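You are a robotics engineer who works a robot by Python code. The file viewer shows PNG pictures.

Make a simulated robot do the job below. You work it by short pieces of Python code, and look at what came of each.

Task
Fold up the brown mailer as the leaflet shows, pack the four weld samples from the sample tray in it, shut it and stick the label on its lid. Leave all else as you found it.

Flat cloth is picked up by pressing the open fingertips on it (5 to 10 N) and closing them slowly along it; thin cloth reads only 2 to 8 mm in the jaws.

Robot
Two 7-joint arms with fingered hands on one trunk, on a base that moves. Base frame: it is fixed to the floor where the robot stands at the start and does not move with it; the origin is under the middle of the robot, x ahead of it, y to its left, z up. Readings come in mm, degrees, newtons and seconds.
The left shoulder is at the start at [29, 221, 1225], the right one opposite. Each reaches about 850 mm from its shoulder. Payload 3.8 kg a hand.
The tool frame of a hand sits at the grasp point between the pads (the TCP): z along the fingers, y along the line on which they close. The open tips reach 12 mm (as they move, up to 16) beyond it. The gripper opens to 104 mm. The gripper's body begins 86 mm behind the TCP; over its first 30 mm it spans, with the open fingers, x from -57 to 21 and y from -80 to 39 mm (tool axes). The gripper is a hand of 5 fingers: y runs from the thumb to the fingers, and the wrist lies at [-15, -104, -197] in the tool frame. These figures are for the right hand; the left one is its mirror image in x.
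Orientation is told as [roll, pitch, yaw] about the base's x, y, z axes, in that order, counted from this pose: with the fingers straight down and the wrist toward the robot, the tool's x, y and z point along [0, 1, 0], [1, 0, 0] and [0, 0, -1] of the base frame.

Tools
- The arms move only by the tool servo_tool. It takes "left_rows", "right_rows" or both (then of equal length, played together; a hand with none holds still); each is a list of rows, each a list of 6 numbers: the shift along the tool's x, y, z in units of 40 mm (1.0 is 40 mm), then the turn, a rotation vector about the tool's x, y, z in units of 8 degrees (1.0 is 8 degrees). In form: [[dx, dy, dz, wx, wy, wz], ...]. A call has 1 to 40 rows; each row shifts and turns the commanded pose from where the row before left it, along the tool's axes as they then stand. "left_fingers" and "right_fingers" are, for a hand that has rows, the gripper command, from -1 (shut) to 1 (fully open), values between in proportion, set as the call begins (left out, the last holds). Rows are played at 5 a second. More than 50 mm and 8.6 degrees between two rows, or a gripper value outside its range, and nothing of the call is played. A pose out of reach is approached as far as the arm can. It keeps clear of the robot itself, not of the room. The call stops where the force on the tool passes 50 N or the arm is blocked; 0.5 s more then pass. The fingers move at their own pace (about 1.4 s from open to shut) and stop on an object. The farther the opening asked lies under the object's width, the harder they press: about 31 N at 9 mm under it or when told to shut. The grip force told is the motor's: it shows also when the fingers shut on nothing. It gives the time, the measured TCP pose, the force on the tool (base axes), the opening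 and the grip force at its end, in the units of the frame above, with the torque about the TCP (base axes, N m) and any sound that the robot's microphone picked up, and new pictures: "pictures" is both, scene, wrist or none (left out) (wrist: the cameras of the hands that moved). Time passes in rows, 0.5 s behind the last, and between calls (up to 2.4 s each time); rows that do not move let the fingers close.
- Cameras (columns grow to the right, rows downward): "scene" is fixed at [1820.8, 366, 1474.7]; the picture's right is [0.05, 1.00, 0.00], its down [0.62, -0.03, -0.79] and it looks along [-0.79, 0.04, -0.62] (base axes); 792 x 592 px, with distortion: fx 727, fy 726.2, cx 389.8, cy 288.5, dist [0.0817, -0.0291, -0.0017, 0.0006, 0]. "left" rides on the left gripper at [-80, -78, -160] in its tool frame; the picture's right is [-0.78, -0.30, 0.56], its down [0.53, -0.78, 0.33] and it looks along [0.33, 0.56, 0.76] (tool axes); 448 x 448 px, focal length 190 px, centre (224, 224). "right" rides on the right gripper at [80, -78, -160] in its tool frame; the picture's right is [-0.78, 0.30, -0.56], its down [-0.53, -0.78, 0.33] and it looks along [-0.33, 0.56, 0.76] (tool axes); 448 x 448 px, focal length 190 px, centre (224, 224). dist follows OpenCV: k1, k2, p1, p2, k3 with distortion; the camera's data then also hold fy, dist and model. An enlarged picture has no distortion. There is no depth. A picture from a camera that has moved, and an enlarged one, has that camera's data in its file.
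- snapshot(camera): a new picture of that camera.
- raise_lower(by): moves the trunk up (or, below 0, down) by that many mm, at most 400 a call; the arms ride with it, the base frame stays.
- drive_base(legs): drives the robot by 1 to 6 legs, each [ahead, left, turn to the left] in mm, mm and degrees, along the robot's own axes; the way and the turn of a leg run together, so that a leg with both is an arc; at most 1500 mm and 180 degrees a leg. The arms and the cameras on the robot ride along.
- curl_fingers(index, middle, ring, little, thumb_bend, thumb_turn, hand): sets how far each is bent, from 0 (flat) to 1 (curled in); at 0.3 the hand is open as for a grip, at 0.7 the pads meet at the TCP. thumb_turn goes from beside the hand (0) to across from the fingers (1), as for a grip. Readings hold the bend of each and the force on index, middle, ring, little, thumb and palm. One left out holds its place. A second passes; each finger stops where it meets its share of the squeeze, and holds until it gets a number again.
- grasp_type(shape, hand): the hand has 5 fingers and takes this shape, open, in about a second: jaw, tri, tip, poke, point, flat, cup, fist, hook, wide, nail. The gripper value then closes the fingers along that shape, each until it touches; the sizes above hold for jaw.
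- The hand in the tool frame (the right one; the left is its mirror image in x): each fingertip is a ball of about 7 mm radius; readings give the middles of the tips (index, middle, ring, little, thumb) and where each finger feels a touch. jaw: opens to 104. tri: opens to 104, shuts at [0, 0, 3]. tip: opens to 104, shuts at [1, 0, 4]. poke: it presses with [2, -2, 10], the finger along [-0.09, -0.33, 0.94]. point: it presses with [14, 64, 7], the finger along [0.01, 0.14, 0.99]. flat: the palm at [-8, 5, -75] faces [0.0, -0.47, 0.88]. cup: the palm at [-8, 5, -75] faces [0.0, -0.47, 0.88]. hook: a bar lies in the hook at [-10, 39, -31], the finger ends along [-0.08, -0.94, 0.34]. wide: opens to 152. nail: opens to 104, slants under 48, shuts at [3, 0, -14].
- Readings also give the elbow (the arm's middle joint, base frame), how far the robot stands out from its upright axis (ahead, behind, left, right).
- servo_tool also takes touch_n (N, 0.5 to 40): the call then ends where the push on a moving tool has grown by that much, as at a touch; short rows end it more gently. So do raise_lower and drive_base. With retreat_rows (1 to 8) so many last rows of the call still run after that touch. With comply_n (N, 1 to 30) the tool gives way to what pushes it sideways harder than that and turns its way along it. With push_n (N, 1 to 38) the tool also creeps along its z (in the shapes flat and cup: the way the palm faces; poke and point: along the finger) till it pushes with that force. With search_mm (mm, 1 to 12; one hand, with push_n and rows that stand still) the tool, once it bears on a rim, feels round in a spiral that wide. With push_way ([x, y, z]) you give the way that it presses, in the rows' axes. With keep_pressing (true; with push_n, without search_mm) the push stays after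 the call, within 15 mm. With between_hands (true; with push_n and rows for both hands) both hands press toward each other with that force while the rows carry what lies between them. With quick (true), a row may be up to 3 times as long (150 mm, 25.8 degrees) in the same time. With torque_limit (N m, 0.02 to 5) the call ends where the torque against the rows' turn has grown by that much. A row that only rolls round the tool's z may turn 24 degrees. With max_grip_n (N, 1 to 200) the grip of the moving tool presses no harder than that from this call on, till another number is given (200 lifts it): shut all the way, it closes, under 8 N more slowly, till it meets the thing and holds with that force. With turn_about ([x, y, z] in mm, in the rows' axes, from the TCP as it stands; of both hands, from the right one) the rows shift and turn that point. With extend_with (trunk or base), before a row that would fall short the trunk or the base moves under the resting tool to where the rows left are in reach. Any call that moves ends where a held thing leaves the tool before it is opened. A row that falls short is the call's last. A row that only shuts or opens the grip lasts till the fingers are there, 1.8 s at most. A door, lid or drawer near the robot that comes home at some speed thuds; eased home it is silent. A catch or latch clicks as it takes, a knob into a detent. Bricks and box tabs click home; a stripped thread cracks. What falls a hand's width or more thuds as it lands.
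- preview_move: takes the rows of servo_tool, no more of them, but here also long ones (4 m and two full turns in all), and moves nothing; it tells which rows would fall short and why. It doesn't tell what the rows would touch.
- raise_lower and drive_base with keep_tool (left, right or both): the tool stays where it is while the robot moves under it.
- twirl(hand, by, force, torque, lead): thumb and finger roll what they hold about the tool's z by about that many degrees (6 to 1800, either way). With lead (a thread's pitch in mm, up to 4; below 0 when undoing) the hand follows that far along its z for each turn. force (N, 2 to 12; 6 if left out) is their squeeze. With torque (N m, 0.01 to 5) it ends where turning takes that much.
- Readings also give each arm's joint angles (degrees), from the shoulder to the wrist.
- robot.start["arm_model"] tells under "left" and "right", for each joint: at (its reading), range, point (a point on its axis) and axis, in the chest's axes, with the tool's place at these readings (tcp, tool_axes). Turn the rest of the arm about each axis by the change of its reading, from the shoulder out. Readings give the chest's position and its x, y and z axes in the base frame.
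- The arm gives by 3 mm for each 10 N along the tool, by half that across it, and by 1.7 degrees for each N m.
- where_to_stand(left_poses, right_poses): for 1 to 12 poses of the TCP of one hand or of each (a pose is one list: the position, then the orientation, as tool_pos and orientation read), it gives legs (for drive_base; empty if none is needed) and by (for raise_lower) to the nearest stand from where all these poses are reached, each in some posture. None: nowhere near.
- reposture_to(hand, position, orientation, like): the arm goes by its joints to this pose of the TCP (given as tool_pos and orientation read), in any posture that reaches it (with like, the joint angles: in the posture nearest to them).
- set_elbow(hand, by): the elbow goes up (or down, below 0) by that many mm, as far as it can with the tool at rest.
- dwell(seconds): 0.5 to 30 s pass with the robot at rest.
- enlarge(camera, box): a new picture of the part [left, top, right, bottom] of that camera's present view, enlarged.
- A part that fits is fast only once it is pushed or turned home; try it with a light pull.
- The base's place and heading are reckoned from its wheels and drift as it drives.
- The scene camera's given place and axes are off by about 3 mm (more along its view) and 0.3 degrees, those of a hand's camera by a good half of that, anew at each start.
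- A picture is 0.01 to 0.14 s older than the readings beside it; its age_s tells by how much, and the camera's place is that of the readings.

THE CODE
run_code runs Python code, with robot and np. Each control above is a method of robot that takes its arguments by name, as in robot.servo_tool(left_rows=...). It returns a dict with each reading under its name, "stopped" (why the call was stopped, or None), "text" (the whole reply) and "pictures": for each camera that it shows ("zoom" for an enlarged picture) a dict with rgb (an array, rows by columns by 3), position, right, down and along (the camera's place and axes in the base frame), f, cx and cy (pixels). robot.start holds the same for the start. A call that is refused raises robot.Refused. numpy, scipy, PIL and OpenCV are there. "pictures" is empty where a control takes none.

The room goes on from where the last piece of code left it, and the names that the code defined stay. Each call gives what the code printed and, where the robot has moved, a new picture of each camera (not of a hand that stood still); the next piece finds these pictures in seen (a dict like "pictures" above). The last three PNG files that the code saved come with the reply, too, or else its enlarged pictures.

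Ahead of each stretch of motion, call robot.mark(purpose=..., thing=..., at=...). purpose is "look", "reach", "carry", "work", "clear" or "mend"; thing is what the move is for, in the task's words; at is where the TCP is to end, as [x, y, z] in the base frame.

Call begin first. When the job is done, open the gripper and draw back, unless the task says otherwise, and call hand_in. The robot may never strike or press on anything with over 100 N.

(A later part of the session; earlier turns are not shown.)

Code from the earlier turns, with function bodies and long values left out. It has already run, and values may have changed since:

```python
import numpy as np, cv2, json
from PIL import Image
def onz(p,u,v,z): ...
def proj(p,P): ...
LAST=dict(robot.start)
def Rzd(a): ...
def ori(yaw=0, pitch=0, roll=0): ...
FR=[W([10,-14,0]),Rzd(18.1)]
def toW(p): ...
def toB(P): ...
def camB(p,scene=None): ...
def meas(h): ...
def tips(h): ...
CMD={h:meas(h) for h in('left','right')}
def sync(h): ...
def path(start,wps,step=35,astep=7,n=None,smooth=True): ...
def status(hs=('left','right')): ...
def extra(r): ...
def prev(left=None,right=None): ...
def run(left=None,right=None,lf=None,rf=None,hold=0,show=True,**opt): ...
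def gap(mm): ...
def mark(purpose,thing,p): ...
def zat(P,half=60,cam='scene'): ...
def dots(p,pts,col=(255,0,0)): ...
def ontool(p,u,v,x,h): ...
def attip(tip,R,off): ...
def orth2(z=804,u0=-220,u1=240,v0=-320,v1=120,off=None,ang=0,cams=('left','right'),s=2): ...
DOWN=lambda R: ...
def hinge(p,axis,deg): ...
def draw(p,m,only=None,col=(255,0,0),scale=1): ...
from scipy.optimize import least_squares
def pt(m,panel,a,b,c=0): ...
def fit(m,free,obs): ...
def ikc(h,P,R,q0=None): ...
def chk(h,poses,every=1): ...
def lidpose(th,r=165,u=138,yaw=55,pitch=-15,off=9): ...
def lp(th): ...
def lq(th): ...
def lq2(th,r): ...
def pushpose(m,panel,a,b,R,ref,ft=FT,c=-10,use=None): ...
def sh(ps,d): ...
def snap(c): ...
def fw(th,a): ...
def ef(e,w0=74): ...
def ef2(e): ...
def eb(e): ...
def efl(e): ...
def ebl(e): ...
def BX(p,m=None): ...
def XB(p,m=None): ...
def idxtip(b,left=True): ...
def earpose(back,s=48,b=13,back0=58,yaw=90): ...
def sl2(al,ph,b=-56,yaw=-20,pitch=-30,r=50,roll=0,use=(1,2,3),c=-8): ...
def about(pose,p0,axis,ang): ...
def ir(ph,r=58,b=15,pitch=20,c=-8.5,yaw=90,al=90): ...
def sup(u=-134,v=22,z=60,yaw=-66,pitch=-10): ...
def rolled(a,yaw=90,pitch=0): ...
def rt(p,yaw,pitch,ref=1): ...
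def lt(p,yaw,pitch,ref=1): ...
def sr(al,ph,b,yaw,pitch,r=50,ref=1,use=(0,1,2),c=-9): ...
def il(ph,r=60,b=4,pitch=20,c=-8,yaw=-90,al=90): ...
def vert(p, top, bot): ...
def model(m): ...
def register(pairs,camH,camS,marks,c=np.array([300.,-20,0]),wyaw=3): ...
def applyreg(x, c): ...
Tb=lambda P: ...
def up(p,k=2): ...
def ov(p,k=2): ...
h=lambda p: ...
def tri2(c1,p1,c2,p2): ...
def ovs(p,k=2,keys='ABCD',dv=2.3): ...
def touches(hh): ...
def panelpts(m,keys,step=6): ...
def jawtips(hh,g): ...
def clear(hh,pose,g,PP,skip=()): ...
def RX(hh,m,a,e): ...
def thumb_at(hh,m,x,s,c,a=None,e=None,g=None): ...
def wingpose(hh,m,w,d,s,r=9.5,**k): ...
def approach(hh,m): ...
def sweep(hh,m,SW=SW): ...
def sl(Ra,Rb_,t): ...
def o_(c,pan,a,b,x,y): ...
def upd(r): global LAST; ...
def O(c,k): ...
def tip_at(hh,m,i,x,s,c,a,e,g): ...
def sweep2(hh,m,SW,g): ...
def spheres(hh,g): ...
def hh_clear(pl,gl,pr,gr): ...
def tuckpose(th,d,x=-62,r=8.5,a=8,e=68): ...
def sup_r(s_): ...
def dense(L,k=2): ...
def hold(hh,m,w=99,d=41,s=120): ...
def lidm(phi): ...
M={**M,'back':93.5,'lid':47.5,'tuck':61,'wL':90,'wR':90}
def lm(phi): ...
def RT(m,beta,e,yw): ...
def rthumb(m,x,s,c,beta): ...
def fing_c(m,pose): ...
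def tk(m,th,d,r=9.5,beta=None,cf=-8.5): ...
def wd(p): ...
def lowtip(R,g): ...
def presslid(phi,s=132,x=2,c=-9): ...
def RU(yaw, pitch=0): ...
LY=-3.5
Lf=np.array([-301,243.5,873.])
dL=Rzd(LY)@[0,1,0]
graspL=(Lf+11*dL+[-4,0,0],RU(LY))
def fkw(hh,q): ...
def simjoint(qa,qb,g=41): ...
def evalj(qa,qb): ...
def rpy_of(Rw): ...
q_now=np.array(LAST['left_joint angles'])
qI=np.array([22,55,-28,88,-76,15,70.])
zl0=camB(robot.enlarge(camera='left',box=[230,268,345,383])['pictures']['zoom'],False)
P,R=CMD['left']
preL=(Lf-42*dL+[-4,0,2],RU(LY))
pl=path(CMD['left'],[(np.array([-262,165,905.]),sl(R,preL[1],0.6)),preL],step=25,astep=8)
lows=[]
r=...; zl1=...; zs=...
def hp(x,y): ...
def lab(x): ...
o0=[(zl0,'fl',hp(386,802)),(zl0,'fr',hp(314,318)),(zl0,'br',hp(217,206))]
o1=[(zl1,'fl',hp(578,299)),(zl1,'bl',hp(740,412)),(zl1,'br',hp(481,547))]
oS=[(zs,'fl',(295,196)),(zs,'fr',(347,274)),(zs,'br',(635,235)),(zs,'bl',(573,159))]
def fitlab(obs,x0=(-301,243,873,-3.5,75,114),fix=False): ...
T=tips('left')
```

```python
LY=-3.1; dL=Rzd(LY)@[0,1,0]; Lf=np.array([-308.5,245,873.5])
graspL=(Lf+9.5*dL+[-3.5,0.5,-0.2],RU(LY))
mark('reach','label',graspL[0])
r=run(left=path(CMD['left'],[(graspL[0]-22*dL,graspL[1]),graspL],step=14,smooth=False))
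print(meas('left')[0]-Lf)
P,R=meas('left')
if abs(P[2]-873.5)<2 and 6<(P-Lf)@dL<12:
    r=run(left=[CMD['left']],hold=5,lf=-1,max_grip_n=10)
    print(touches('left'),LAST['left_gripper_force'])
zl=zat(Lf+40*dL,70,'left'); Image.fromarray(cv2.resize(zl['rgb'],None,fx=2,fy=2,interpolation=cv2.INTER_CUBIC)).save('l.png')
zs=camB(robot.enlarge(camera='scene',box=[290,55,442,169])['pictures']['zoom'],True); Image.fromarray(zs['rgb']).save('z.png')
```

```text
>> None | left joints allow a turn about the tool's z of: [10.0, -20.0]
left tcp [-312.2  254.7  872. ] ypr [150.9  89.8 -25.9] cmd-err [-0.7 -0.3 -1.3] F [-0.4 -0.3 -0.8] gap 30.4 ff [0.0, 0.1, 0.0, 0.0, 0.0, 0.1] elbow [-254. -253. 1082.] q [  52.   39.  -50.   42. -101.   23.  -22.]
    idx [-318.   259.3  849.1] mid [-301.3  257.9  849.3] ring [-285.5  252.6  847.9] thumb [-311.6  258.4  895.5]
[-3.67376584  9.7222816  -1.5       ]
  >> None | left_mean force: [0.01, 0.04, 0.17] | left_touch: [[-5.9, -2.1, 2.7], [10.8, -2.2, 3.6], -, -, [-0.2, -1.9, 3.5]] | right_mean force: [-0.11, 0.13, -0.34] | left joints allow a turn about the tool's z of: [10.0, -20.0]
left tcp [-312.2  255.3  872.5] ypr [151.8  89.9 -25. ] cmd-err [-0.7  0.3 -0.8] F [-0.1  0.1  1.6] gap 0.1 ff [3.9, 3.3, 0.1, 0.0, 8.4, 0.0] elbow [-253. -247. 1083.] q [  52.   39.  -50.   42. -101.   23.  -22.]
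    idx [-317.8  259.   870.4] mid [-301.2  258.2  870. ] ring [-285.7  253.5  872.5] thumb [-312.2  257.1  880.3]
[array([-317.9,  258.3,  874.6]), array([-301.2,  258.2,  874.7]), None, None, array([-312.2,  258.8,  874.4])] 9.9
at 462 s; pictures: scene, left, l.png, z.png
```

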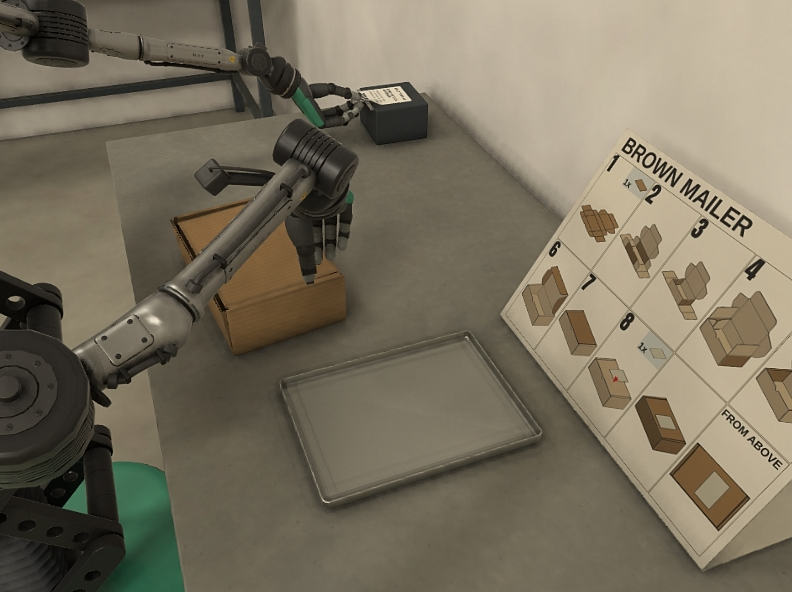

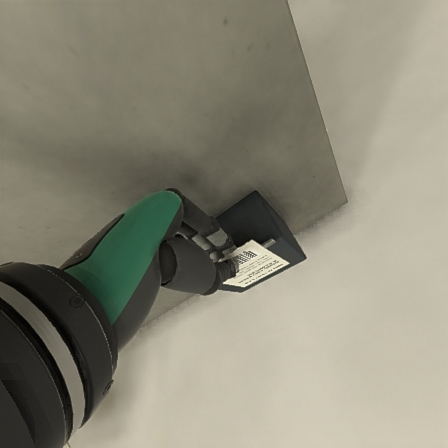

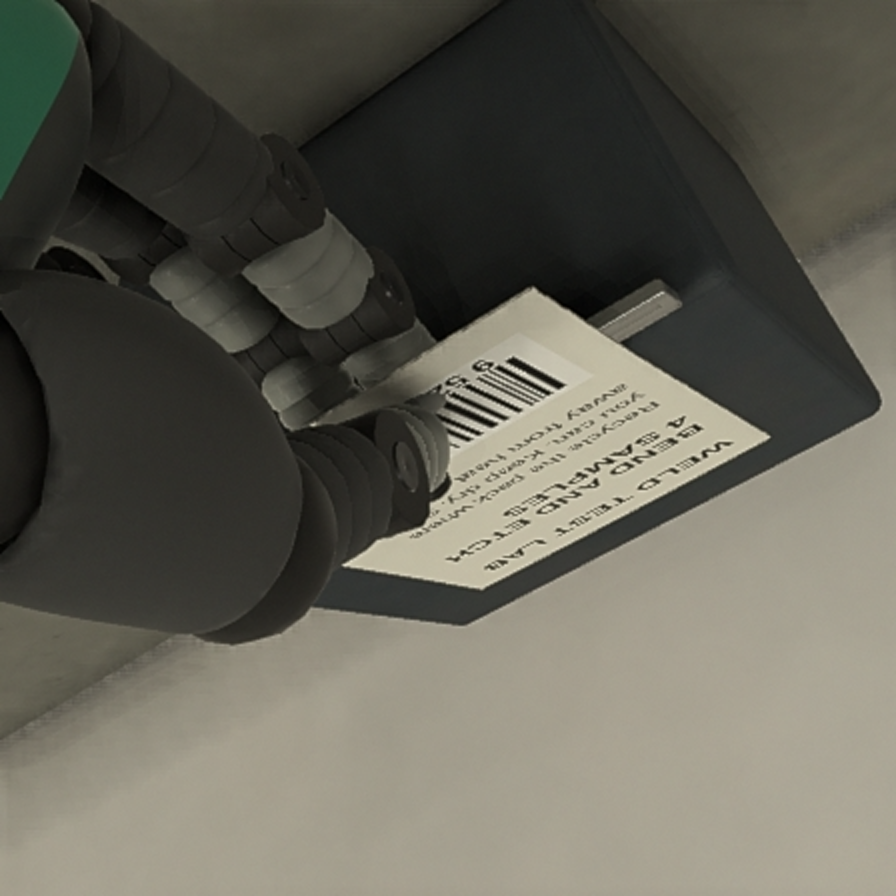

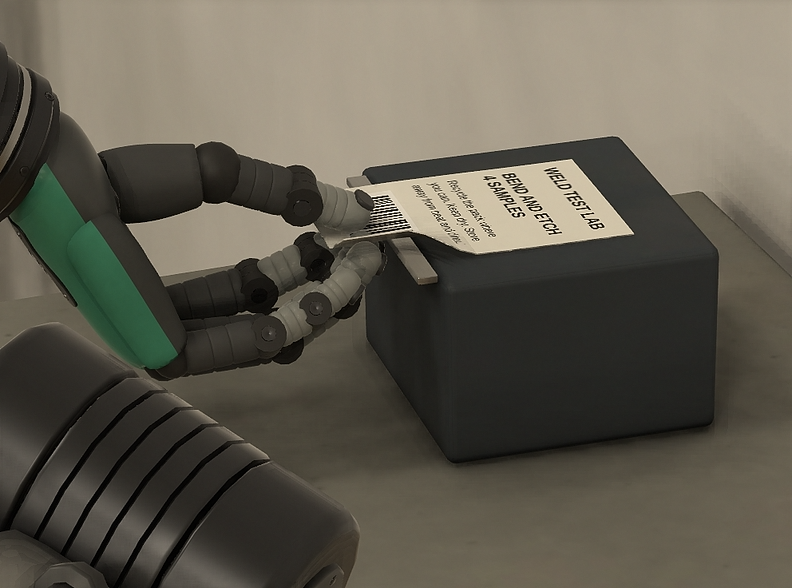

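```python
print(LAST['left_bend'],tips('left').round(1))
P,R=CMD['left']
tg=P+[0,0,45]+4*dL
mark('carry','label',tg)
r=run(left=path(CMD['left'],[(tg,R)],step=5),hold=2,touch_n=6)
print(touches('left'))
zl=zat(Lf+40*dL+[0,0,25],80,'left'); Image.fromarray(cv2.resize(zl['rgb'],None,fx=2,fy=2,interpolation=cv2.INTER_CUBIC)).save('l.png')
zs=camB(robot.enlarge(camera='scene',box=[290,40,442,154])['pictures']['zoom'],True); Image.fromarray(zs['rgb']).save('z.png')
```

```text
[0.71, 0.71, 0.72, 0.72, 0.69, 1.0] [[-317.8  259.   870.4]
 [-301.2  258.2  870. ]
 [-285.7  253.5  872.5]
 [-270.1  241.5  870.5]
 [-312.2  257.1  880.3]]
  >> None | left_mean force: [-0.34, -0.26, -0.23] | left_touch: [[-5.5, -1.4, 3.3], [10.8, -1.3, 4.4], -, -, [0.2, -1.9, 2.6]] | right_mean force: [-0.16, 0.32, 0.0] | left joints allow a turn about the tool's z of: [30.0, -30.0]
code14:65: UserWarning: Gimbal lock detected. Setting third angle to zero since it is not possible to uniquely determine all angles.
  if show: status([h for h,ps in(('left',left),('right',right)) if ps is not None])
left tcp [-314.4  258.7  917.9] ypr [176.8  90.    0. ] cmd-err [-3.1 -0.3 -0.4] F [ 0.5 -0.3  0.3] gap 0.1 ff [5.1, 3.2, 0.1, 0.1, 8.2, 0.0] elbow [-274. -257. 1099.] q [  54.   44.  -51.   51. -108.   27.  -11.]
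    idx [-320.   262.4  915.8] mid [-303.4  261.7  915.4] ring [-287.8  256.9  917.9] thumb [-314.5  261.1  924.7]
[array([-319.7,  262.3,  919.3]), array([-303.3,  262.5,  919.2]), None, None, array([-314. ,  261.3,  919.8])]
at 465 s; pictures: scene, left, l.png, z.png
```

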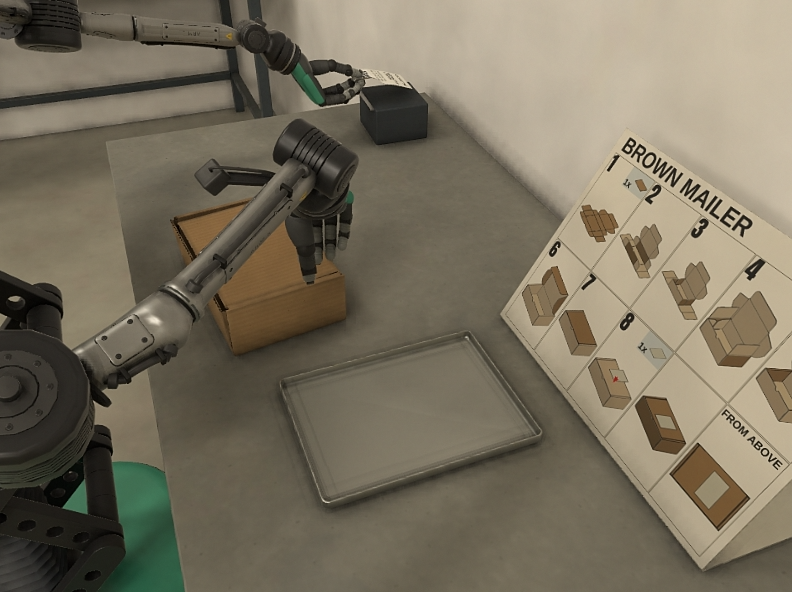

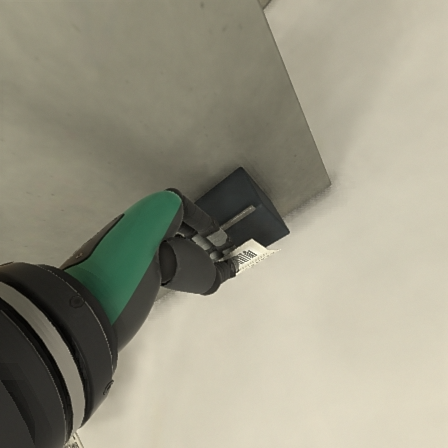

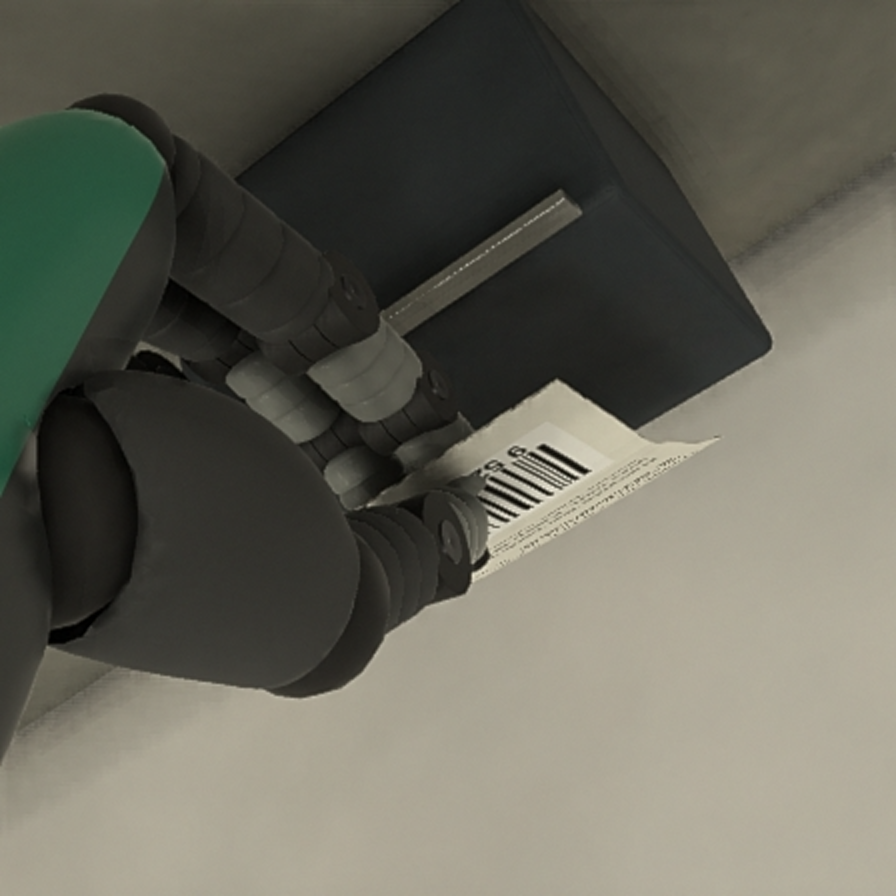

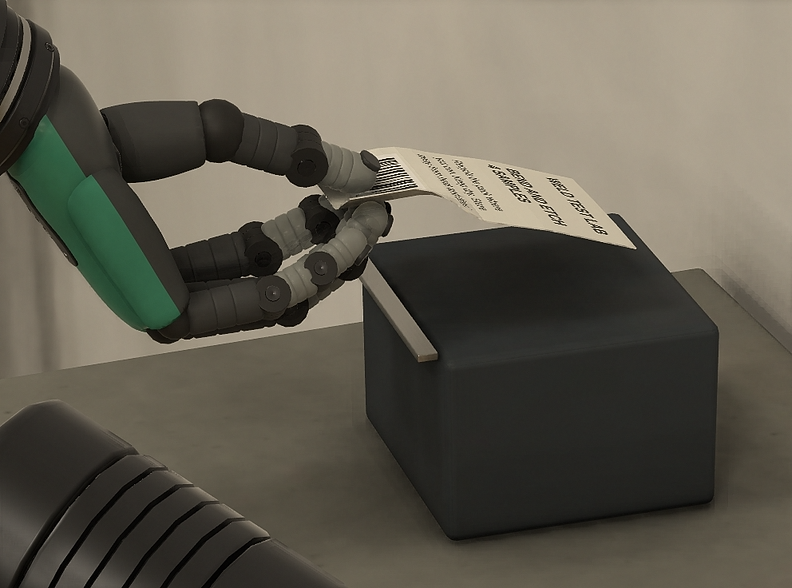

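```python
q,e=tri2(zs,(571,178),zl,hp(720,437)); print('bl',q,e); P,R=meas('left'); print('bl in tool',((q-P)@R).round(1))
print('br',[onz(zs,636,249,z_).round(1) for z_ in (890,895,900)])
zq=camB(robot.enlarge(camera='scene',box=[655,428,783,540])['pictures']['zoom'],True); Image.fromarray(zq['rgb']).save('l.png'); print(zq['rgb'].shape)
zq2=zat([560,330,880],60,'right'); Image.fromarray(cv2.resize(zq2['rgb'],None,fx=1.6,fy=1.6)).save('r.png')
```

```text
bl [-339.6  362.5  894.6] [-0.8  1.4  3.2]
bl in tool [-31.1  23.3 102.2]
br [array([-272.4,  361.7,  890. ]), array([-261.5,  357. ,  895. ]), array([-250.6,  352.3,  900. ])]
(588, 792, 3)
at 465 s; pictures: l.png, r.png
```

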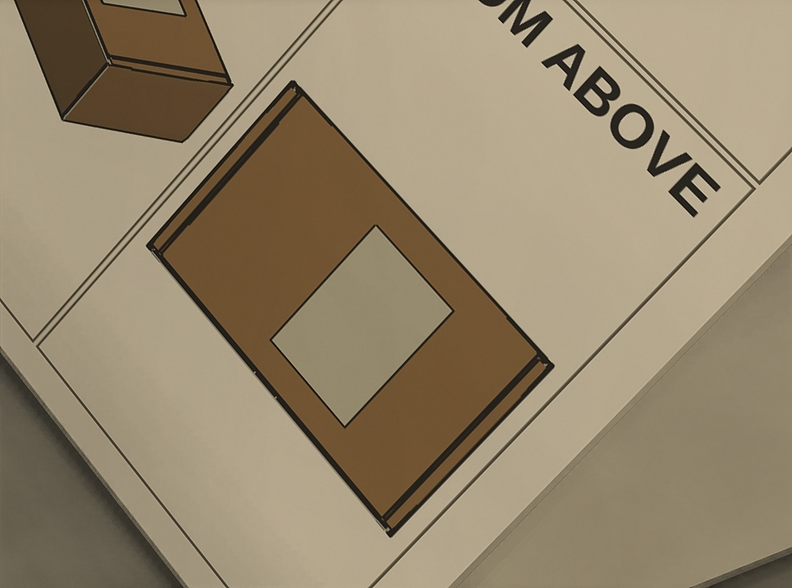

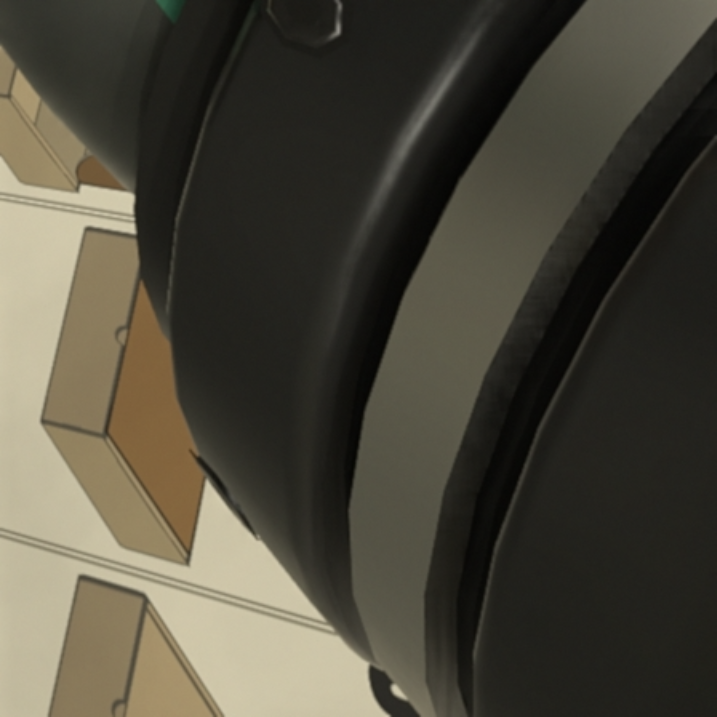

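```python
from PIL import Image
status()
ps=snap('scene'); pl=snap('left'); pr=snap('right')
Image.fromarray(up(ps,2)).save('a.png')
Image.fromarray(np.hstack([up(pl,2),up(pr,2)])).save('b.png')
z=zat(meas('left')[0]+[0,40,0],50)
Image.fromarray(z['rgb']).save('c.png')
print(LAST['robot x, y, heading'], toB(LAST['chest position']))
```

```text
code226:3: UserWarning: Gimbal lock detected. Setting third angle to zero since it is not possible to uniquely determine all angles.
  status()
left tcp [-314.4  258.7  917.9] ypr [176.8  90.    0. ] cmd-err [-3.1 -0.3 -0.4] F [ 0.5 -0.3  0.3] gap 0.1 ff [5.1, 3.2, 0.1, 0.1, 8.2, 0.0] elbow [-274. -257. 1099.] q [  54.   44.  -51.   51. -108.   27.  -11.]
    idx [-320.   262.4  915.8] mid [-303.4  261.7  915.4] ring [-287.8  256.9  917.9] thumb [-314.5  261.1  924.7]
right tcp [300.7 -14.2 949.4] ypr [75.3  0.4  1.1] cmd-err [ 0.  -0.1 -3.6] F [ 1.  -0.2  0.5] gap 25.1 ff [0.0, 0.0, 0.0, 0.0, 0.0, 0.1] elbow [ 578. -294. 1084.] q [ 39.  52. -36. 107.  86. -75. -38.]
    idx [280.1 -14.7 945.7] mid [284.8   1.6 944.9] ring [287.8  17.  948.7] thumb [320.7 -19.8 946. ]
[1100.6, -189.1, 109.0] [ 140.30798345 -473.26343018 1228.9       ]
at 465 s; pictures: a.png, b.png, c.png
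```

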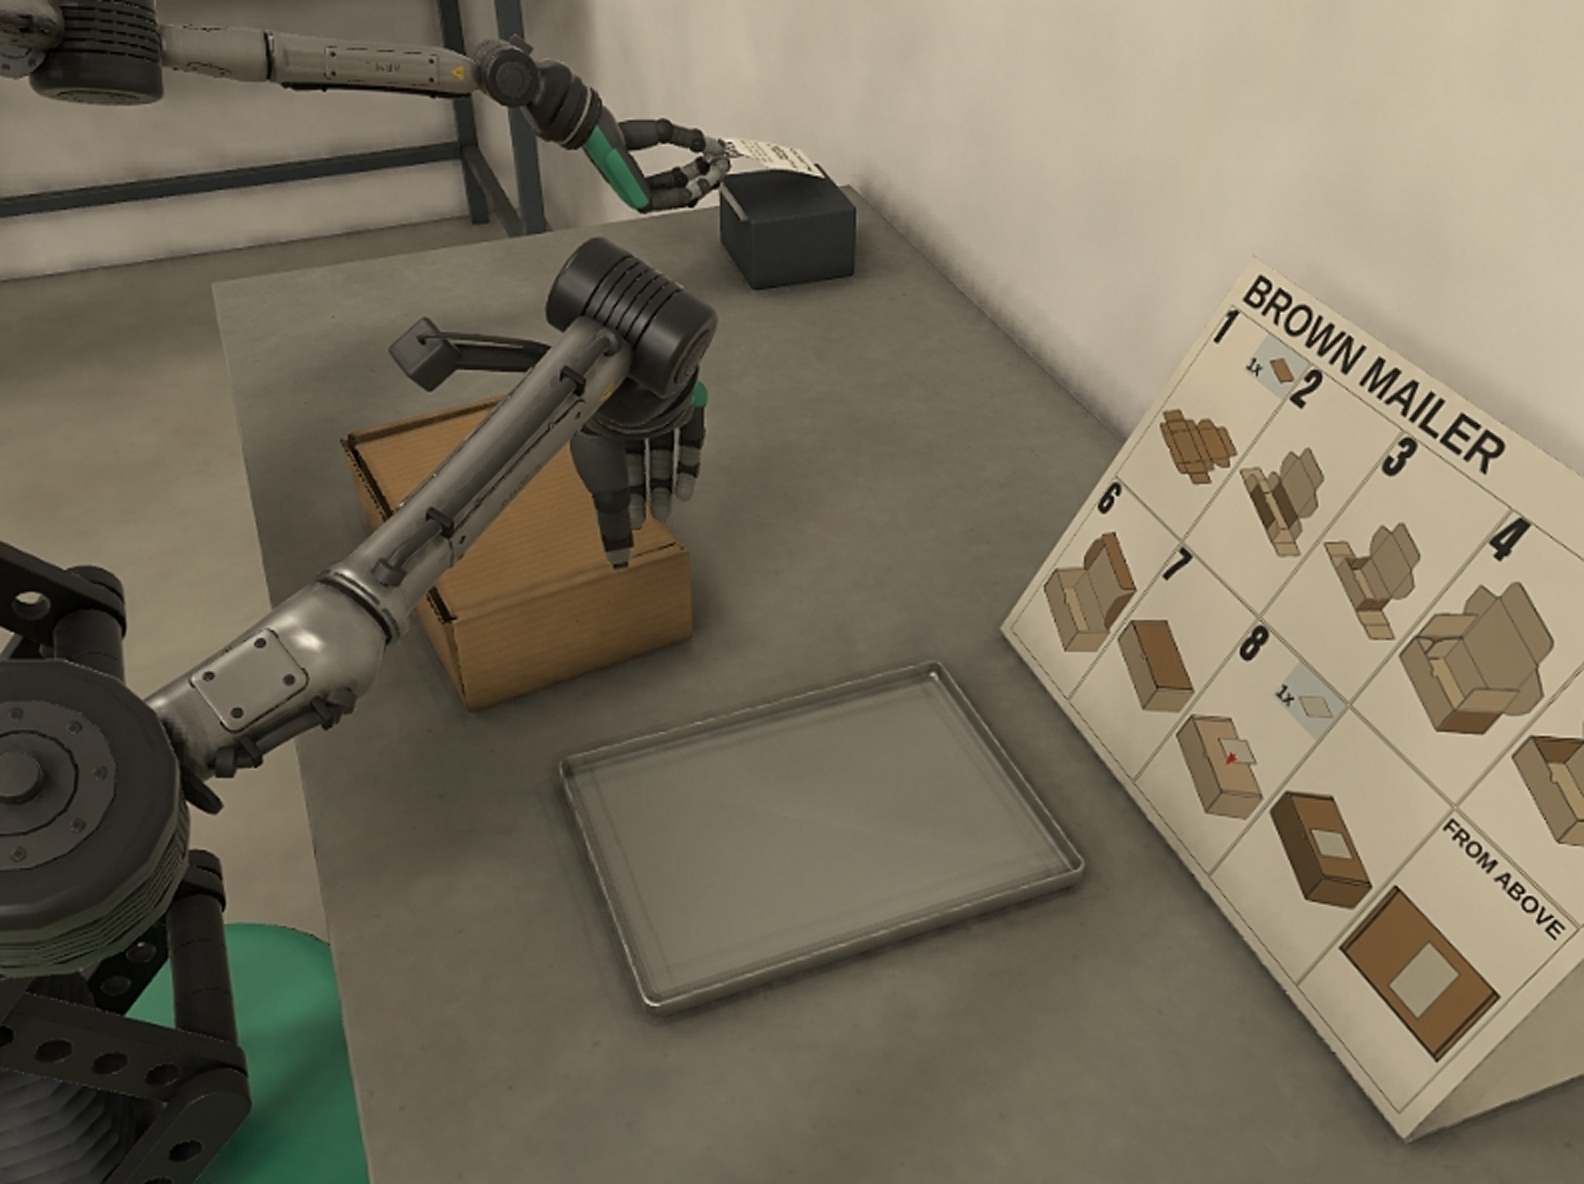

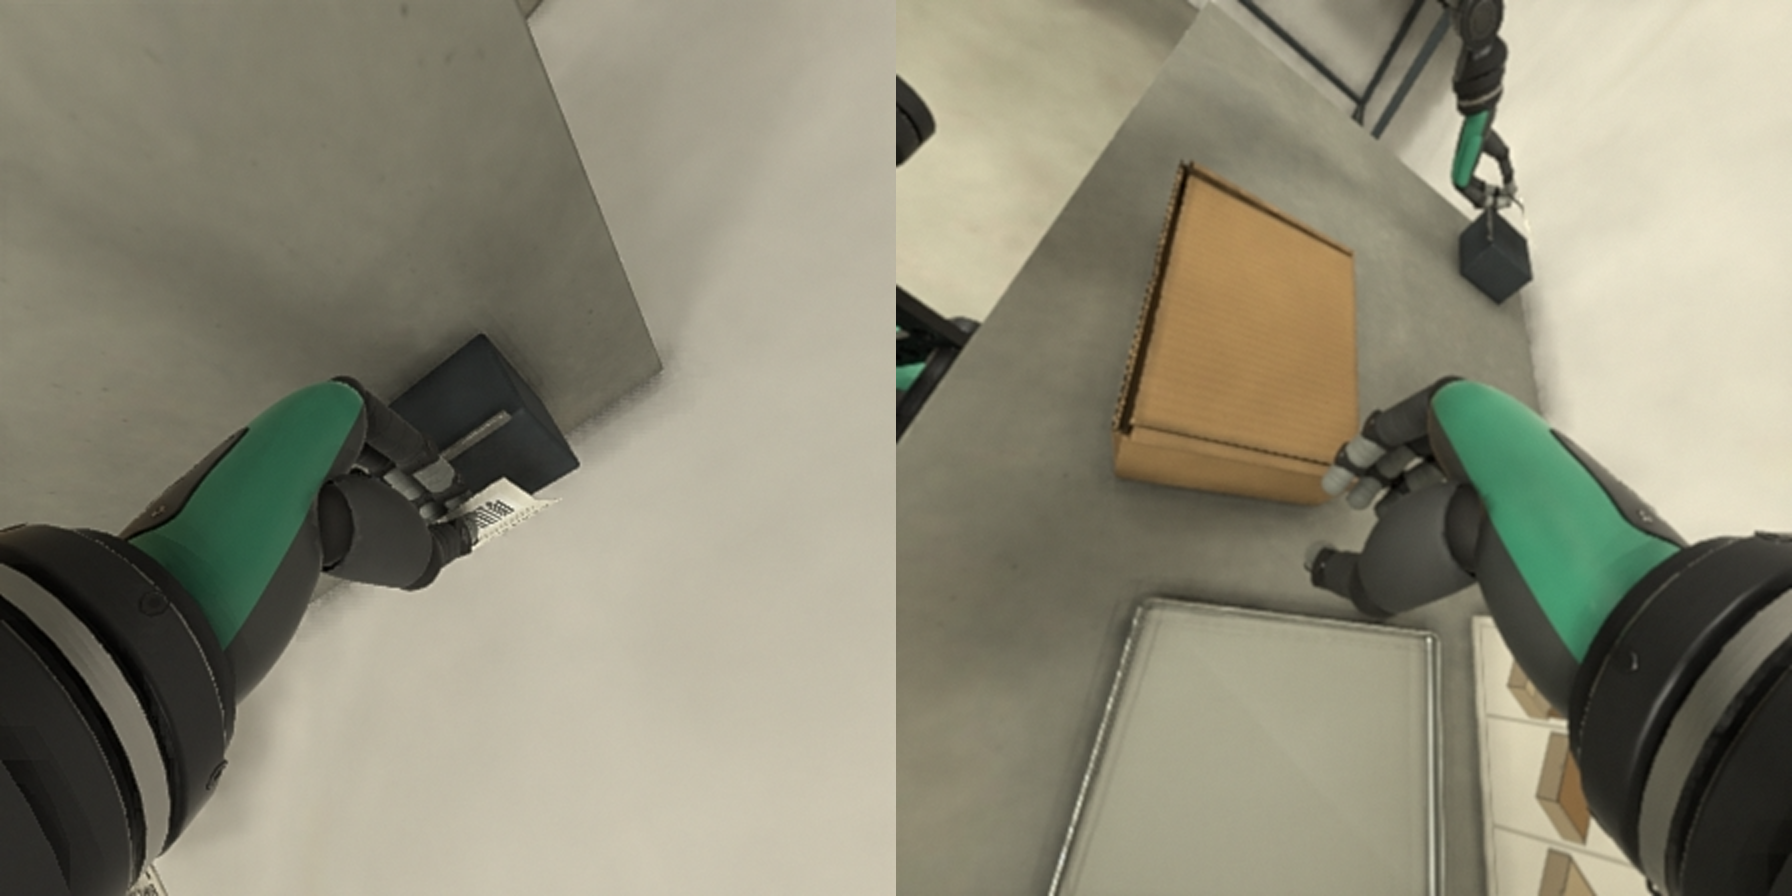

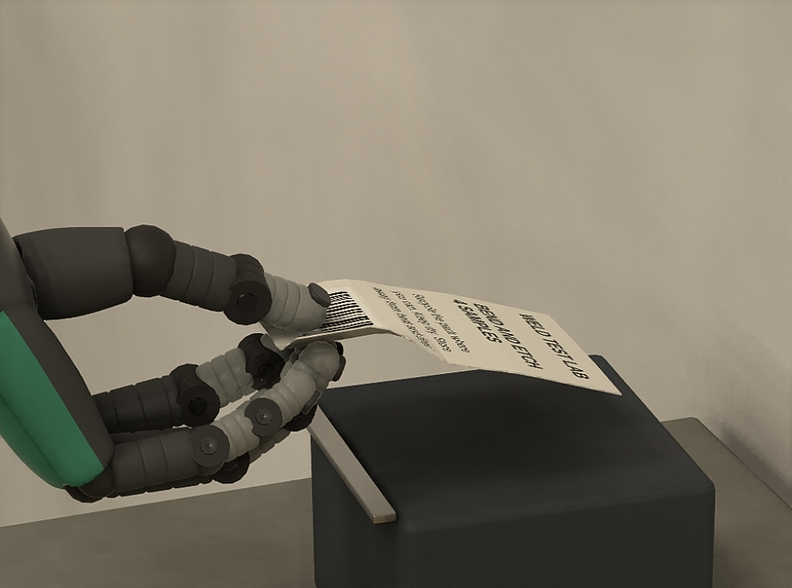

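```python
for k in ['left']:
    print([(j['range']) for j in robot.start['arm_model'][k]['joints']] if 'joints' in robot.start['arm_model'][k] else robot.start['arm_model'][k])
Y=M['yaw']
Rh=RU(Y,15); Ph=XB([14,-38,150])
w=[(np.array([-285,190,950.]),RU(-2,3)),(np.array([-60,20,970.]),RU(3,10)),(Ph,Rh)]
pL=path(CMD['left'],w,step=30)
print(len(pL),Ph)
chk('left',pL,2)
r=prev(left=pL+path((Ph,Rh),[(XB([14,-42,112]),Rh)],step=20))
```

```text
{'at': [13.73, 36.42, 12.91, 118.34, 38.16, -93.05, 7.1], 'range': [[-66.0, 170.0], [-23.0, 147.0], [-147.0, 147.0], [2.0, 144.0], [-164.0, 164.0], [-115.0, 115.0], [-172.0, 172.0]], 'point': [[39.7, 152.0, 0.3], [39.7, 221.0, 0.3], [56.5, 273.0, -68.2], [122.6, 399.7, -217.3], [215.5, 404.7, -160.4], [374.9, 377.2, -6.9], [410.9, 377.2, -48.5]], 'axis': [[0.0, -1.0, -0.0001], [0.9714, 0.0, 0.2376], [-0.1912, -0.5938, 0.7816], [0.3545, -0.7843, -0.5091], [-0.7149, 0.1236, -0.6883], [-0.0936, -0.9923, -0.081], [-0.6539, -0.0001, 0.7566]], 'slides': [False, False, False, False, False, False, False], 'tcp': [492.3, 362.2, -196.7], 'tool_axes': [[0.0, 1.0, 0.0001], [0.9978, 0.0, 0.0669], [0.0669, 0.0001, -0.9978]]}
22 [146.7117281  -84.97088552 953.        ]
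0 [-304.  234.  931.] [  52.   52.  -55.   65. -116.   28.    6.] 0.2 0.0 [-301. -284. 1108.]
2 [-285.  189.  950.] [  49.   63.  -56.   83. -127.   33.   24.] 0.0 0.0 [-332. -321. 1128.]
4 [-255.  152.  957.] [  46.   68.  -56.   97. -136.   37.   38.] 0.0 0.0 [-346. -344. 1140.]
6 [-214.  117.  962.] [  43.   71.  -55.  108. -143.   44.   50.] 0.0 0.0 [-351. -355. 1146.]
8 [-168.   85.  966.] [  42.   70.  -56.  118. -149.   53.   59.] 0.0 0.0 [-350. -355. 1141.]
10 [-118.   54.  969.] [  42.   67.  -58.  126. -154.   64.   65.] 0.0 0.0 [-341. -344. 1128.]
12 [-70.  26. 970.] [  45.   61.  -63.  131. -158.   75.   71.] 0.0 0.0 [-326. -323. 1111.]
14 [-23.  -2. 969.] [  49.   54.  -70.  134. -161.   84.   77.] 0.0 0.0 [-303. -296. 1097.]
16 [ 24. -27. 967.] [  54.   45.  -78.  134. -162.   93.   84.] 0.1 0.0 [-270. -262. 1087.]
18 [ 72. -52. 963.] [  58.   34.  -84.  132. -162.  101.   91.] 0.0 0.0 [-225. -229. 1078.]
20 [122. -74. 957.] [  59.   23.  -88.  127. -162.  107.   96.] 0.0 0.0 [-172. -208. 1068.]
21 [147. -85. 953.] [  59.   17.  -89.  124. -161.  109.   98.] 0.0 0.0 [-144. -202. 1063.]
every row is in reach
left fingertips at the last pose, as now bent (base frame): [[984.0, 168.0, 913.0], [999.0, 176.0, 912.0], [1015.0, 180.0, 916.0], [1034.0, 175.0, 918.0], [988.0, 172.0, 923.0]]
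at 465 s; pictures: scene
```

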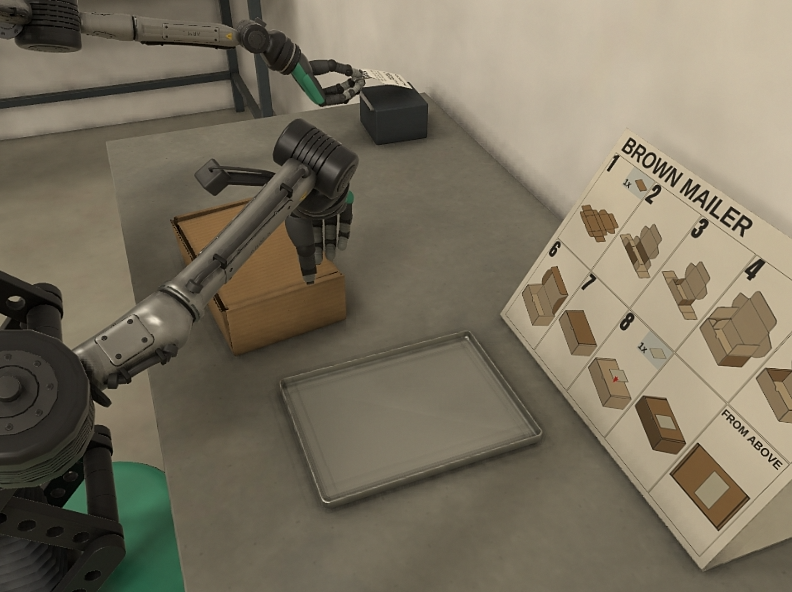

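```python
p2=path((Ph,Rh),[(XB([14,-42,112]),Rh)],step=40)
p3=path(p2[-1],[(XB([14,-85,112]),Rh),(XB([-40,-110,135]),RU(Y-10,15)),(XB([-200,-90,170]),RU(Y-30,25))],step=30)
chk('left',pL+p2+p3,1) if False else None
r=prev(left=pL+p2+p3)
q=None
for i,(P,R) in enumerate(pL+p2+p3):
    q,ep,er,el=ikc('left',P,R,q)
    if i>=20: print(i,P.round(),np.round(q),round(ep,1),el.round(),hh_clear((P,R),0,CMD['right'],25))
PP=panelpts(lm(92),['lid','front','sL','sR']) if True else None
print(list(model(lm(92))[0].keys()))
for pit in (10,15,20,25):
    for z in (104,108,112,116):
        print(pit,z,clear('left',(XB([14,-42,z]),RU(Y,pit)),0,PP),clear('left',(XB([14,-42,z]),RU(Y,pit)),14,PP),end=' | ')
    print()
```

```text
left hand would fall short: row 27, 28, 29, 30, 31, 32, 33 (row 27: the arm would meet the robot's body; short by 23.0 mm and 3.0 degrees; the last pose is in reach with the trunk moved by 150.0 mm; with extend_with the robot looks for a place from which the rows are in reach)
left fingertips at the last pose, as now bent (base frame): [[809.0, 39.0, 971.0], [826.0, 38.0, 971.0], [841.0, 34.0, 975.0], [856.0, 21.0, 978.0], [815.0, 42.0, 981.0]]
20 [122. -74. 957.] [  59.   23.  -88.  127. -162.  107.   96.] 0.0 [-172. -208. 1068.] 108
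21 [147. -85. 953.] [  59.   17.  -89.  124. -161.  109.   98.] 0.0 [-144. -202. 1063.] 97
22 [147. -89. 915.] [  61.   17.  -96.  121. -162.  104.  104.] 0.1 [-145. -200. 1067.] 112
23 [ 152. -119.  915.] [  61.   15.  -99.  123. -162.  108.  108.] 0.0 [-134. -198. 1066.] 131
24 [ 149. -139.  916.] [  62.   15. -102.  127. -162.  109.  110.] 0.1 [-135. -197. 1068.] 150
25 [ 127. -156.  927.] [  65.   21. -105.  135. -162.  108.  110.] 0.1 [-162. -195. 1083.] 173
26 [ 100. -163.  939.] [  70.   28. -109.  142. -162.  105.  109.] 5.4 [-198. -197. 1107.] 195
27 [  76. -163.  946.] [  70.   37. -108.  142. -162.  100.  103.] 41.6 [-240. -216. 1119.] 212
28 [  51. -163.  953.] [  70.   49. -106.  142. -161.   94.   95.] 84.4 [-288. -251. 1135.] 231
29 [  25. -162.  959.] [  70.   65. -103.  142. -159.   86.   84.] 137.5 [-337. -309. 1159.] 252
30 [  -2. -162.  965.] [  70.   86. -100.  142. -153.   73.   71.] 208.1 [-372. -403. 1203.] 275
31 [ -31. -162.  970.] [  72.  114.  -99.  142. -141.   58.   51.] 286.1 [-359. -529. 1256.] 299
32 [ -60. -161.  973.] [  73.  123.  -96.  142. -127.   51.   33.] 262.9 [-341. -568. 1271.] 325
['base', 'front', 'back', 'lid', 'tuck', 'ebR', 'efR', 'sR', 'iR', 'wR', 'ebL', 'efL', 'sL', 'iL', 'wL']
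10 104 (np.float64(-6.0), 10) (np.float64(-9.0), 9) | 10 108 (np.float64(-3.0), 10) (np.float64(-8.0), 10) | 10 112 (np.float64(0.0), 10) (np.float64(-4.0), 10) | 10 116 (np.float64(4.0), 10) (np.float64(-1.0), 10) | 
15 104 (np.float64(-4.0), 10) (np.float64(-8.0), 10) | 15 108 (np.float64(-0.0), 10) (np.float64(-5.0), 10) | 15 112 (np.float64(3.0), 10) (np.float64(-1.0), 10) | 15 116 (np.float64(7.0), 10) (np.float64(3.0), 10) | 
20 104 (np.float64(-1.0), 9) (np.float64(-6.0), 5) | 20 108 (np.float64(3.0), 1) (np.float64(-2.0), 5) | 20 112 (np.float64(7.0), 1) (np.float64(2.0), 5) | 20 116 (np.float64(11.0), 5) (np.float64(6.0), 5) | 
25 104 (np.float64(0.0), 1) (np.float64(-3.0), 5) | 25 108 (np.float64(4.0), 5) (np.float64(0.0), 5) | 25 112 (np.float64(8.0), 5) (np.float64(4.0), 5) | 25 116 (np.float64(12.0), 5) (np.float64(8.0), 5) |
at 465 s; pictures: scene
```

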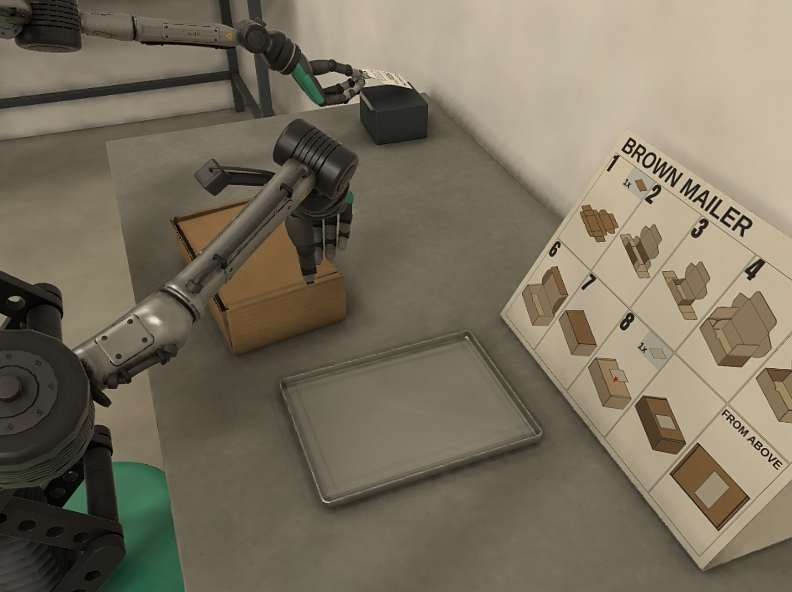

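```python
def shifted(ps,d): return [(P-np.array([d[0],d[1],0]),R) for P,R in ps]
for d in [(40,-90),(70,-100),(0,-110)]:
    print('d',d)
    st=(CMD['left'][0]+[d[0],d[1],0],CMD['left'][1])
    pL=path(st,[(np.array([-60,10,962.]),RU(3,12)),(Ph,RU(Y,18))],step=35)
    p2=path(pL[-1],[(XB([14,-42,114]),RU(Y,18))],step=40)
    p3=path(p2[-1],[(XB([14,-90,116]),RU(Y,18)),(XB([-40,-115,140]),RU(Y-10,18)),(XB([-200,-90,170]),RU(Y-20,25))],step=35)
    q=None
    for i,(P,R) in enumerate(shifted(pL+p2+p3,d)):
        q,ep,er,el=ikc('left',P,R,q)
        if i>=len(pL)-1 and i%2==0: print(' L',i,P.round(),np.round(q),round(ep,1),el.round())
    for yaw,tp in [(75,[20,38,80]),(40,[20,0,80]),(6.5,[0,50,80]),(6.5,[0,-60,80])]:
        q,ep,er,el=ikc('right',XB(tp)-[d[0],d[1],0],ori(yaw,0)); print(' R',yaw,np.round(q),round(ep,1),el.round())
print(FR)
```

```text
d (40, -90)
 L 16 [107.   1. 917.] [  63.   26.  -87.  113. -155.   92.   91.] 0.0 [-186. -202. 1086.]
 L 18 [109. -56. 922.] [  64.   27.  -93.  124. -155.   97.   98.] 0.0 [-193. -202. 1092.]
 L 20 [ 52. -78. 946.] [  64.   45.  -90.  139. -155.   90.   87.] 0.1 [-273. -246. 1113.]
 L 22 [ -4. -77. 960.] [  55.   62.  -77.  142. -148.   82.   73.] 21.4 [-327. -310. 1130.]
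 L 24 [-66. -74. 971.] [  50.   79.  -66.  142. -135.   69.   59.] 34.4 [-364. -376. 1179.]
 R 75 [ 54.  14. -51.  71.  67. -67. -37.] 0.1 [ 406. -194. 1057.]
 R 40 [ 44.  21. -53.  95.  35. -68.  15.] 0.2 [ 438. -232. 1023.]
 R 6.5 [ 48.   7. -55.  81.  12. -78.  49.] 0.1 [ 365. -212. 1029.]
 R 6.5 [ 37.  15. -58. 107.   6. -90.  55.] 0.0 [ 407. -259.  992.]
d (70, -100)
 L 14 [ 77.  15. 953.] [  63.   31.  -80.  118. -152.   94.   85.] 0.0 [-211. -210. 1094.]
 L 16 [ 82. -23. 918.] [  64.   31.  -90.  121. -155.   93.   94.] 0.0 [-212. -211. 1095.]
 L 18 [ 52. -63. 935.] [  65.   43.  -92.  135. -155.   90.   91.] 0.0 [-263. -237. 1113.]
 L 20 [ -5. -67. 953.] [  59.   61.  -82.  142. -150.   81.   77.] 6.1 [-324. -301. 1135.]
 L 22 [-65. -66. 966.] [  55.   77.  -73.  142. -138.   70.   63.] 23.8 [-361. -365. 1176.]
 L 24 [-130.  -61.  973.] [  56.   92.  -70.  142. -123.   57.   44.] 0.1 [-374. -422. 1223.]
 R 75 [ 57.   9. -52.  63.  66. -66. -38.] 0.0 [ 377. -184. 1066.]
 R 40 [ 46.  15. -55.  89.  34. -67.  16.] 0.0 [ 410. -220. 1027.]
 R 6.5 [ 51.   1. -57.  73.  12. -76.  50.] 0.0 [ 337. -203. 1042.]
 R 6.5 [ 39.   9. -60. 101.   5. -89.  56.] 0.1 [ 380. -247.  997.]
d (0, -110)
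 L 16 [147.  25. 953.] [  65.   17.  -83.  106. -152.   95.   88.] 0.0 [-145. -184. 1093.]
 L 18 [152. -13. 918.] [  65.   17.  -90.  109. -154.   95.   96.] 0.0 [-144. -186. 1089.]
 L 20 [122. -53. 935.] [  66.   27.  -92.  125. -154.   95.   94.] 0.0 [-194. -199. 1099.]
 L 22 [ 65. -57. 953.] [  61.   43.  -84.  135. -151.   90.   81.] 0.0 [-263. -242. 1104.]
 L 24 [  5. -56. 966.] [  51.   57.  -69.  141. -144.   84.   66.] 0.1 [-315. -302. 1113.]
 L 26 [-60. -51. 973.] [  43.   73.  -55.  141. -131.   73.   52.] 0.1 [-355. -362. 1153.]
 R 75 [ 55.  17. -49.  67.  70. -69. -43.] 0.0 [ 419. -193. 1063.]
 R 40 [ 44.  25. -50.  94.  40. -66.  10.] 0.0 [ 458. -235. 1029.]
 R 6.5 [ 48.  11. -53.  82.  15. -76.  45.] 0.0 [ 389. -212. 1031.]
 R 6.5 [ 36.  20. -55. 109.  10. -86.  52.] 0.0 [ 436. -263.  997.]
[array([823.61302645, 209.19711991,   0.        ]), array([[ 0.9518882 , -0.30644552,  0.        ],
       [ 0.30644552,  0.9518882 ,  0.        ],
       [ 0.        ,  0.        ,  1.        ]])]
at 465 s; pictures: none, as the robot has not moved
```

```python
mark('carry','label',[-312,149,918])
r=upd(robot.drive_base(legs=[[-110,0,0]],keep_tool='right'))
print(r['stopped']); print(r['text'][:600])
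CMD['left']=(meas('left')[0],CMD['left'][1]); sync('right')
status()
print(LAST['robot x, y, heading'], toB(LAST['chest position']))
```

```text
None
t: 467.6
left_tool_pos: [481.4, 255.5, 917.3]
left_orientation: [-13.5, 89.8, -88.8]
left_ft_force: [0.1, -0.3, 0.1]
left_wrist_torque: [-0.03, 0.01, -0.04]
left_finger_gap: 0.1
left_gripper_force: 10.5
left_shape: jaw
left_bend: [0.71, 0.71, 0.72, 0.72, 0.7, 1.0]
left_finger forces: [5.0, 3.3, 0.1, 0.0, 8.4, 0.0]
left_fingertips: [[-5.8, 2.1, 3.4], [10.8, 2.5, 3.6], [26.6, 0.0, -0.3], [42.8, 2.0, -11.4], [0.0, -7.8, 3.3]]
left_touch: [[-7.5, -2.3, 2.9], [11.4, -2.3, 2.8], -, -, [0.0, -1.5, 3.8]]
left_joint angles: [54.0, 44.3, -51.2, 50.8, -108.1, 26.8, -10.5]
left_elbow: [677.5, -225.1, 1099
left tcp [-311.6  148.9  917.3] ypr [163.4  89.8 -13.5] cmd-err [0. 0. 0.] F [ 0.  -0.3  0.1] gap 0.1 ff [5.0, 3.3, 0.1, 0.0, 8.4, 0.0] elbow [-272. -369. 1100.] q [  54.   44.  -51.   51. -108.   27.  -10.]
    idx [-317.2  152.7  915.2] mid [-300.6  151.9  914.8] ring [-285.   147.2  917.3] thumb [-311.4  152.3  925.1]
right tcp [299.7 -13.9 949.3] ypr [75.4  0.3  1.1] cmd-err [0. 0. 0.] F [0.2 0.5 0.4] gap 25.1 ff [0.0, 0.1, 0.0, 0.0, 0.0, 0.0] elbow [ 510. -328. 1093.] q [ 55.  35. -40.  76.  82. -81. -51.]
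    idx [279.2 -14.4 945.6] mid [283.9   1.9 944.9] ring [286.8  17.3 948.7] thumb [319.7 -19.4 945.9]
[1134.3, -295.4, 109.2] [ 143.63988831 -584.95831999 1229.5       ]
at 468 s; pictures: scene, left
```

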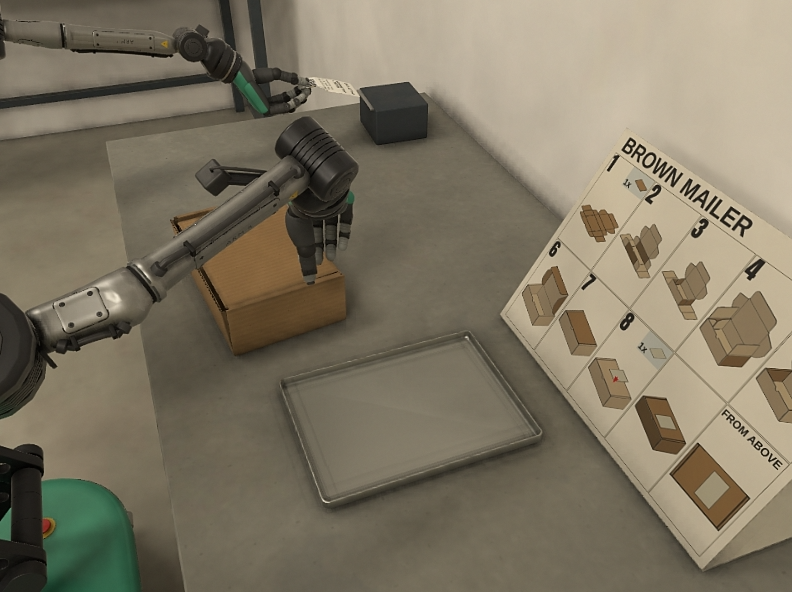

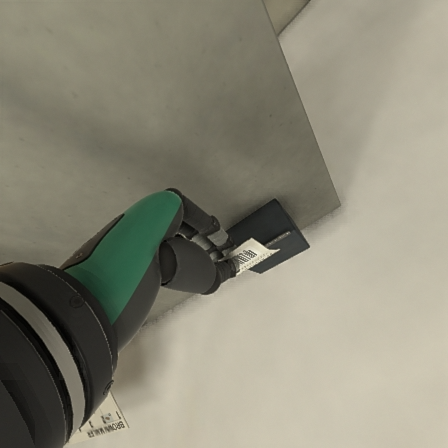

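```python
Rh=RU(Y,18); Ph=XB([14,-36,156])
pL=path(CMD['left'],[(np.array([-90,20,964.]),RU(2,10)),(Ph,Rh)],step=28)
q=None
for P,R in pL[::3]+[pL[-1]]:
    print(P.round(), (P+R@[7,23,102]).round())
r=prev(left=pL)
if 'every row is in reach' in r['text']:
    mark('carry','label',Ph)
    r=run(left=pL,hold=1)
```

```text
[-291.  136.  924.] [-280.  237.  899.]
[-230.   97.  943.] [-220.  197.  913.]
[-166.   60.  957.] [-160.  159.  923.]
[-102.   26.  964.] [-98. 123. 924.]
[-36.  -6. 964.] [-34.  89. 920.]
[ 31. -37. 963.] [ 31.  57. 916.]
[100. -65. 961.] [ 98.  26. 910.]
[146. -83. 959.] [143.   7. 906.]
every row is in reach
left fingertips at the last pose, as now bent (base frame): [[983.0, 173.0, 957.0], [998.0, 181.0, 956.0], [1014.0, 185.0, 960.0], [1033.0, 181.0, 962.0], [987.0, 179.0, 967.0]]
  >> None | left_touch: [[-6.7, -0.8, 2.9], [11.3, -1.9, 2.5], -, -, [-0.2, -2.1, 2.9]] | left joints allow a turn about the tool's z of: [110.0, -50.0]
left tcp [144.8 -83.7 960.3] ypr [-174.    72.2   -0.3] cmd-err [-1.7 -0.7  1.3] F [ 0.2  0.  -0.3] gap 0.1 ff [4.5, 3.2, 0.0, 0.1, 8.1, 0.0] elbow [-145. -296. 1094.] q [  65.   18.  -81.  107. -152.   96.   86.]
    idx [138.8 -81.7 957.3] mid [155.2 -79.9 956.8] ring [171.3 -81.1 960.3] thumb [144.2 -78.2 966.7]
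at 472 s; pictures: scene, left
```

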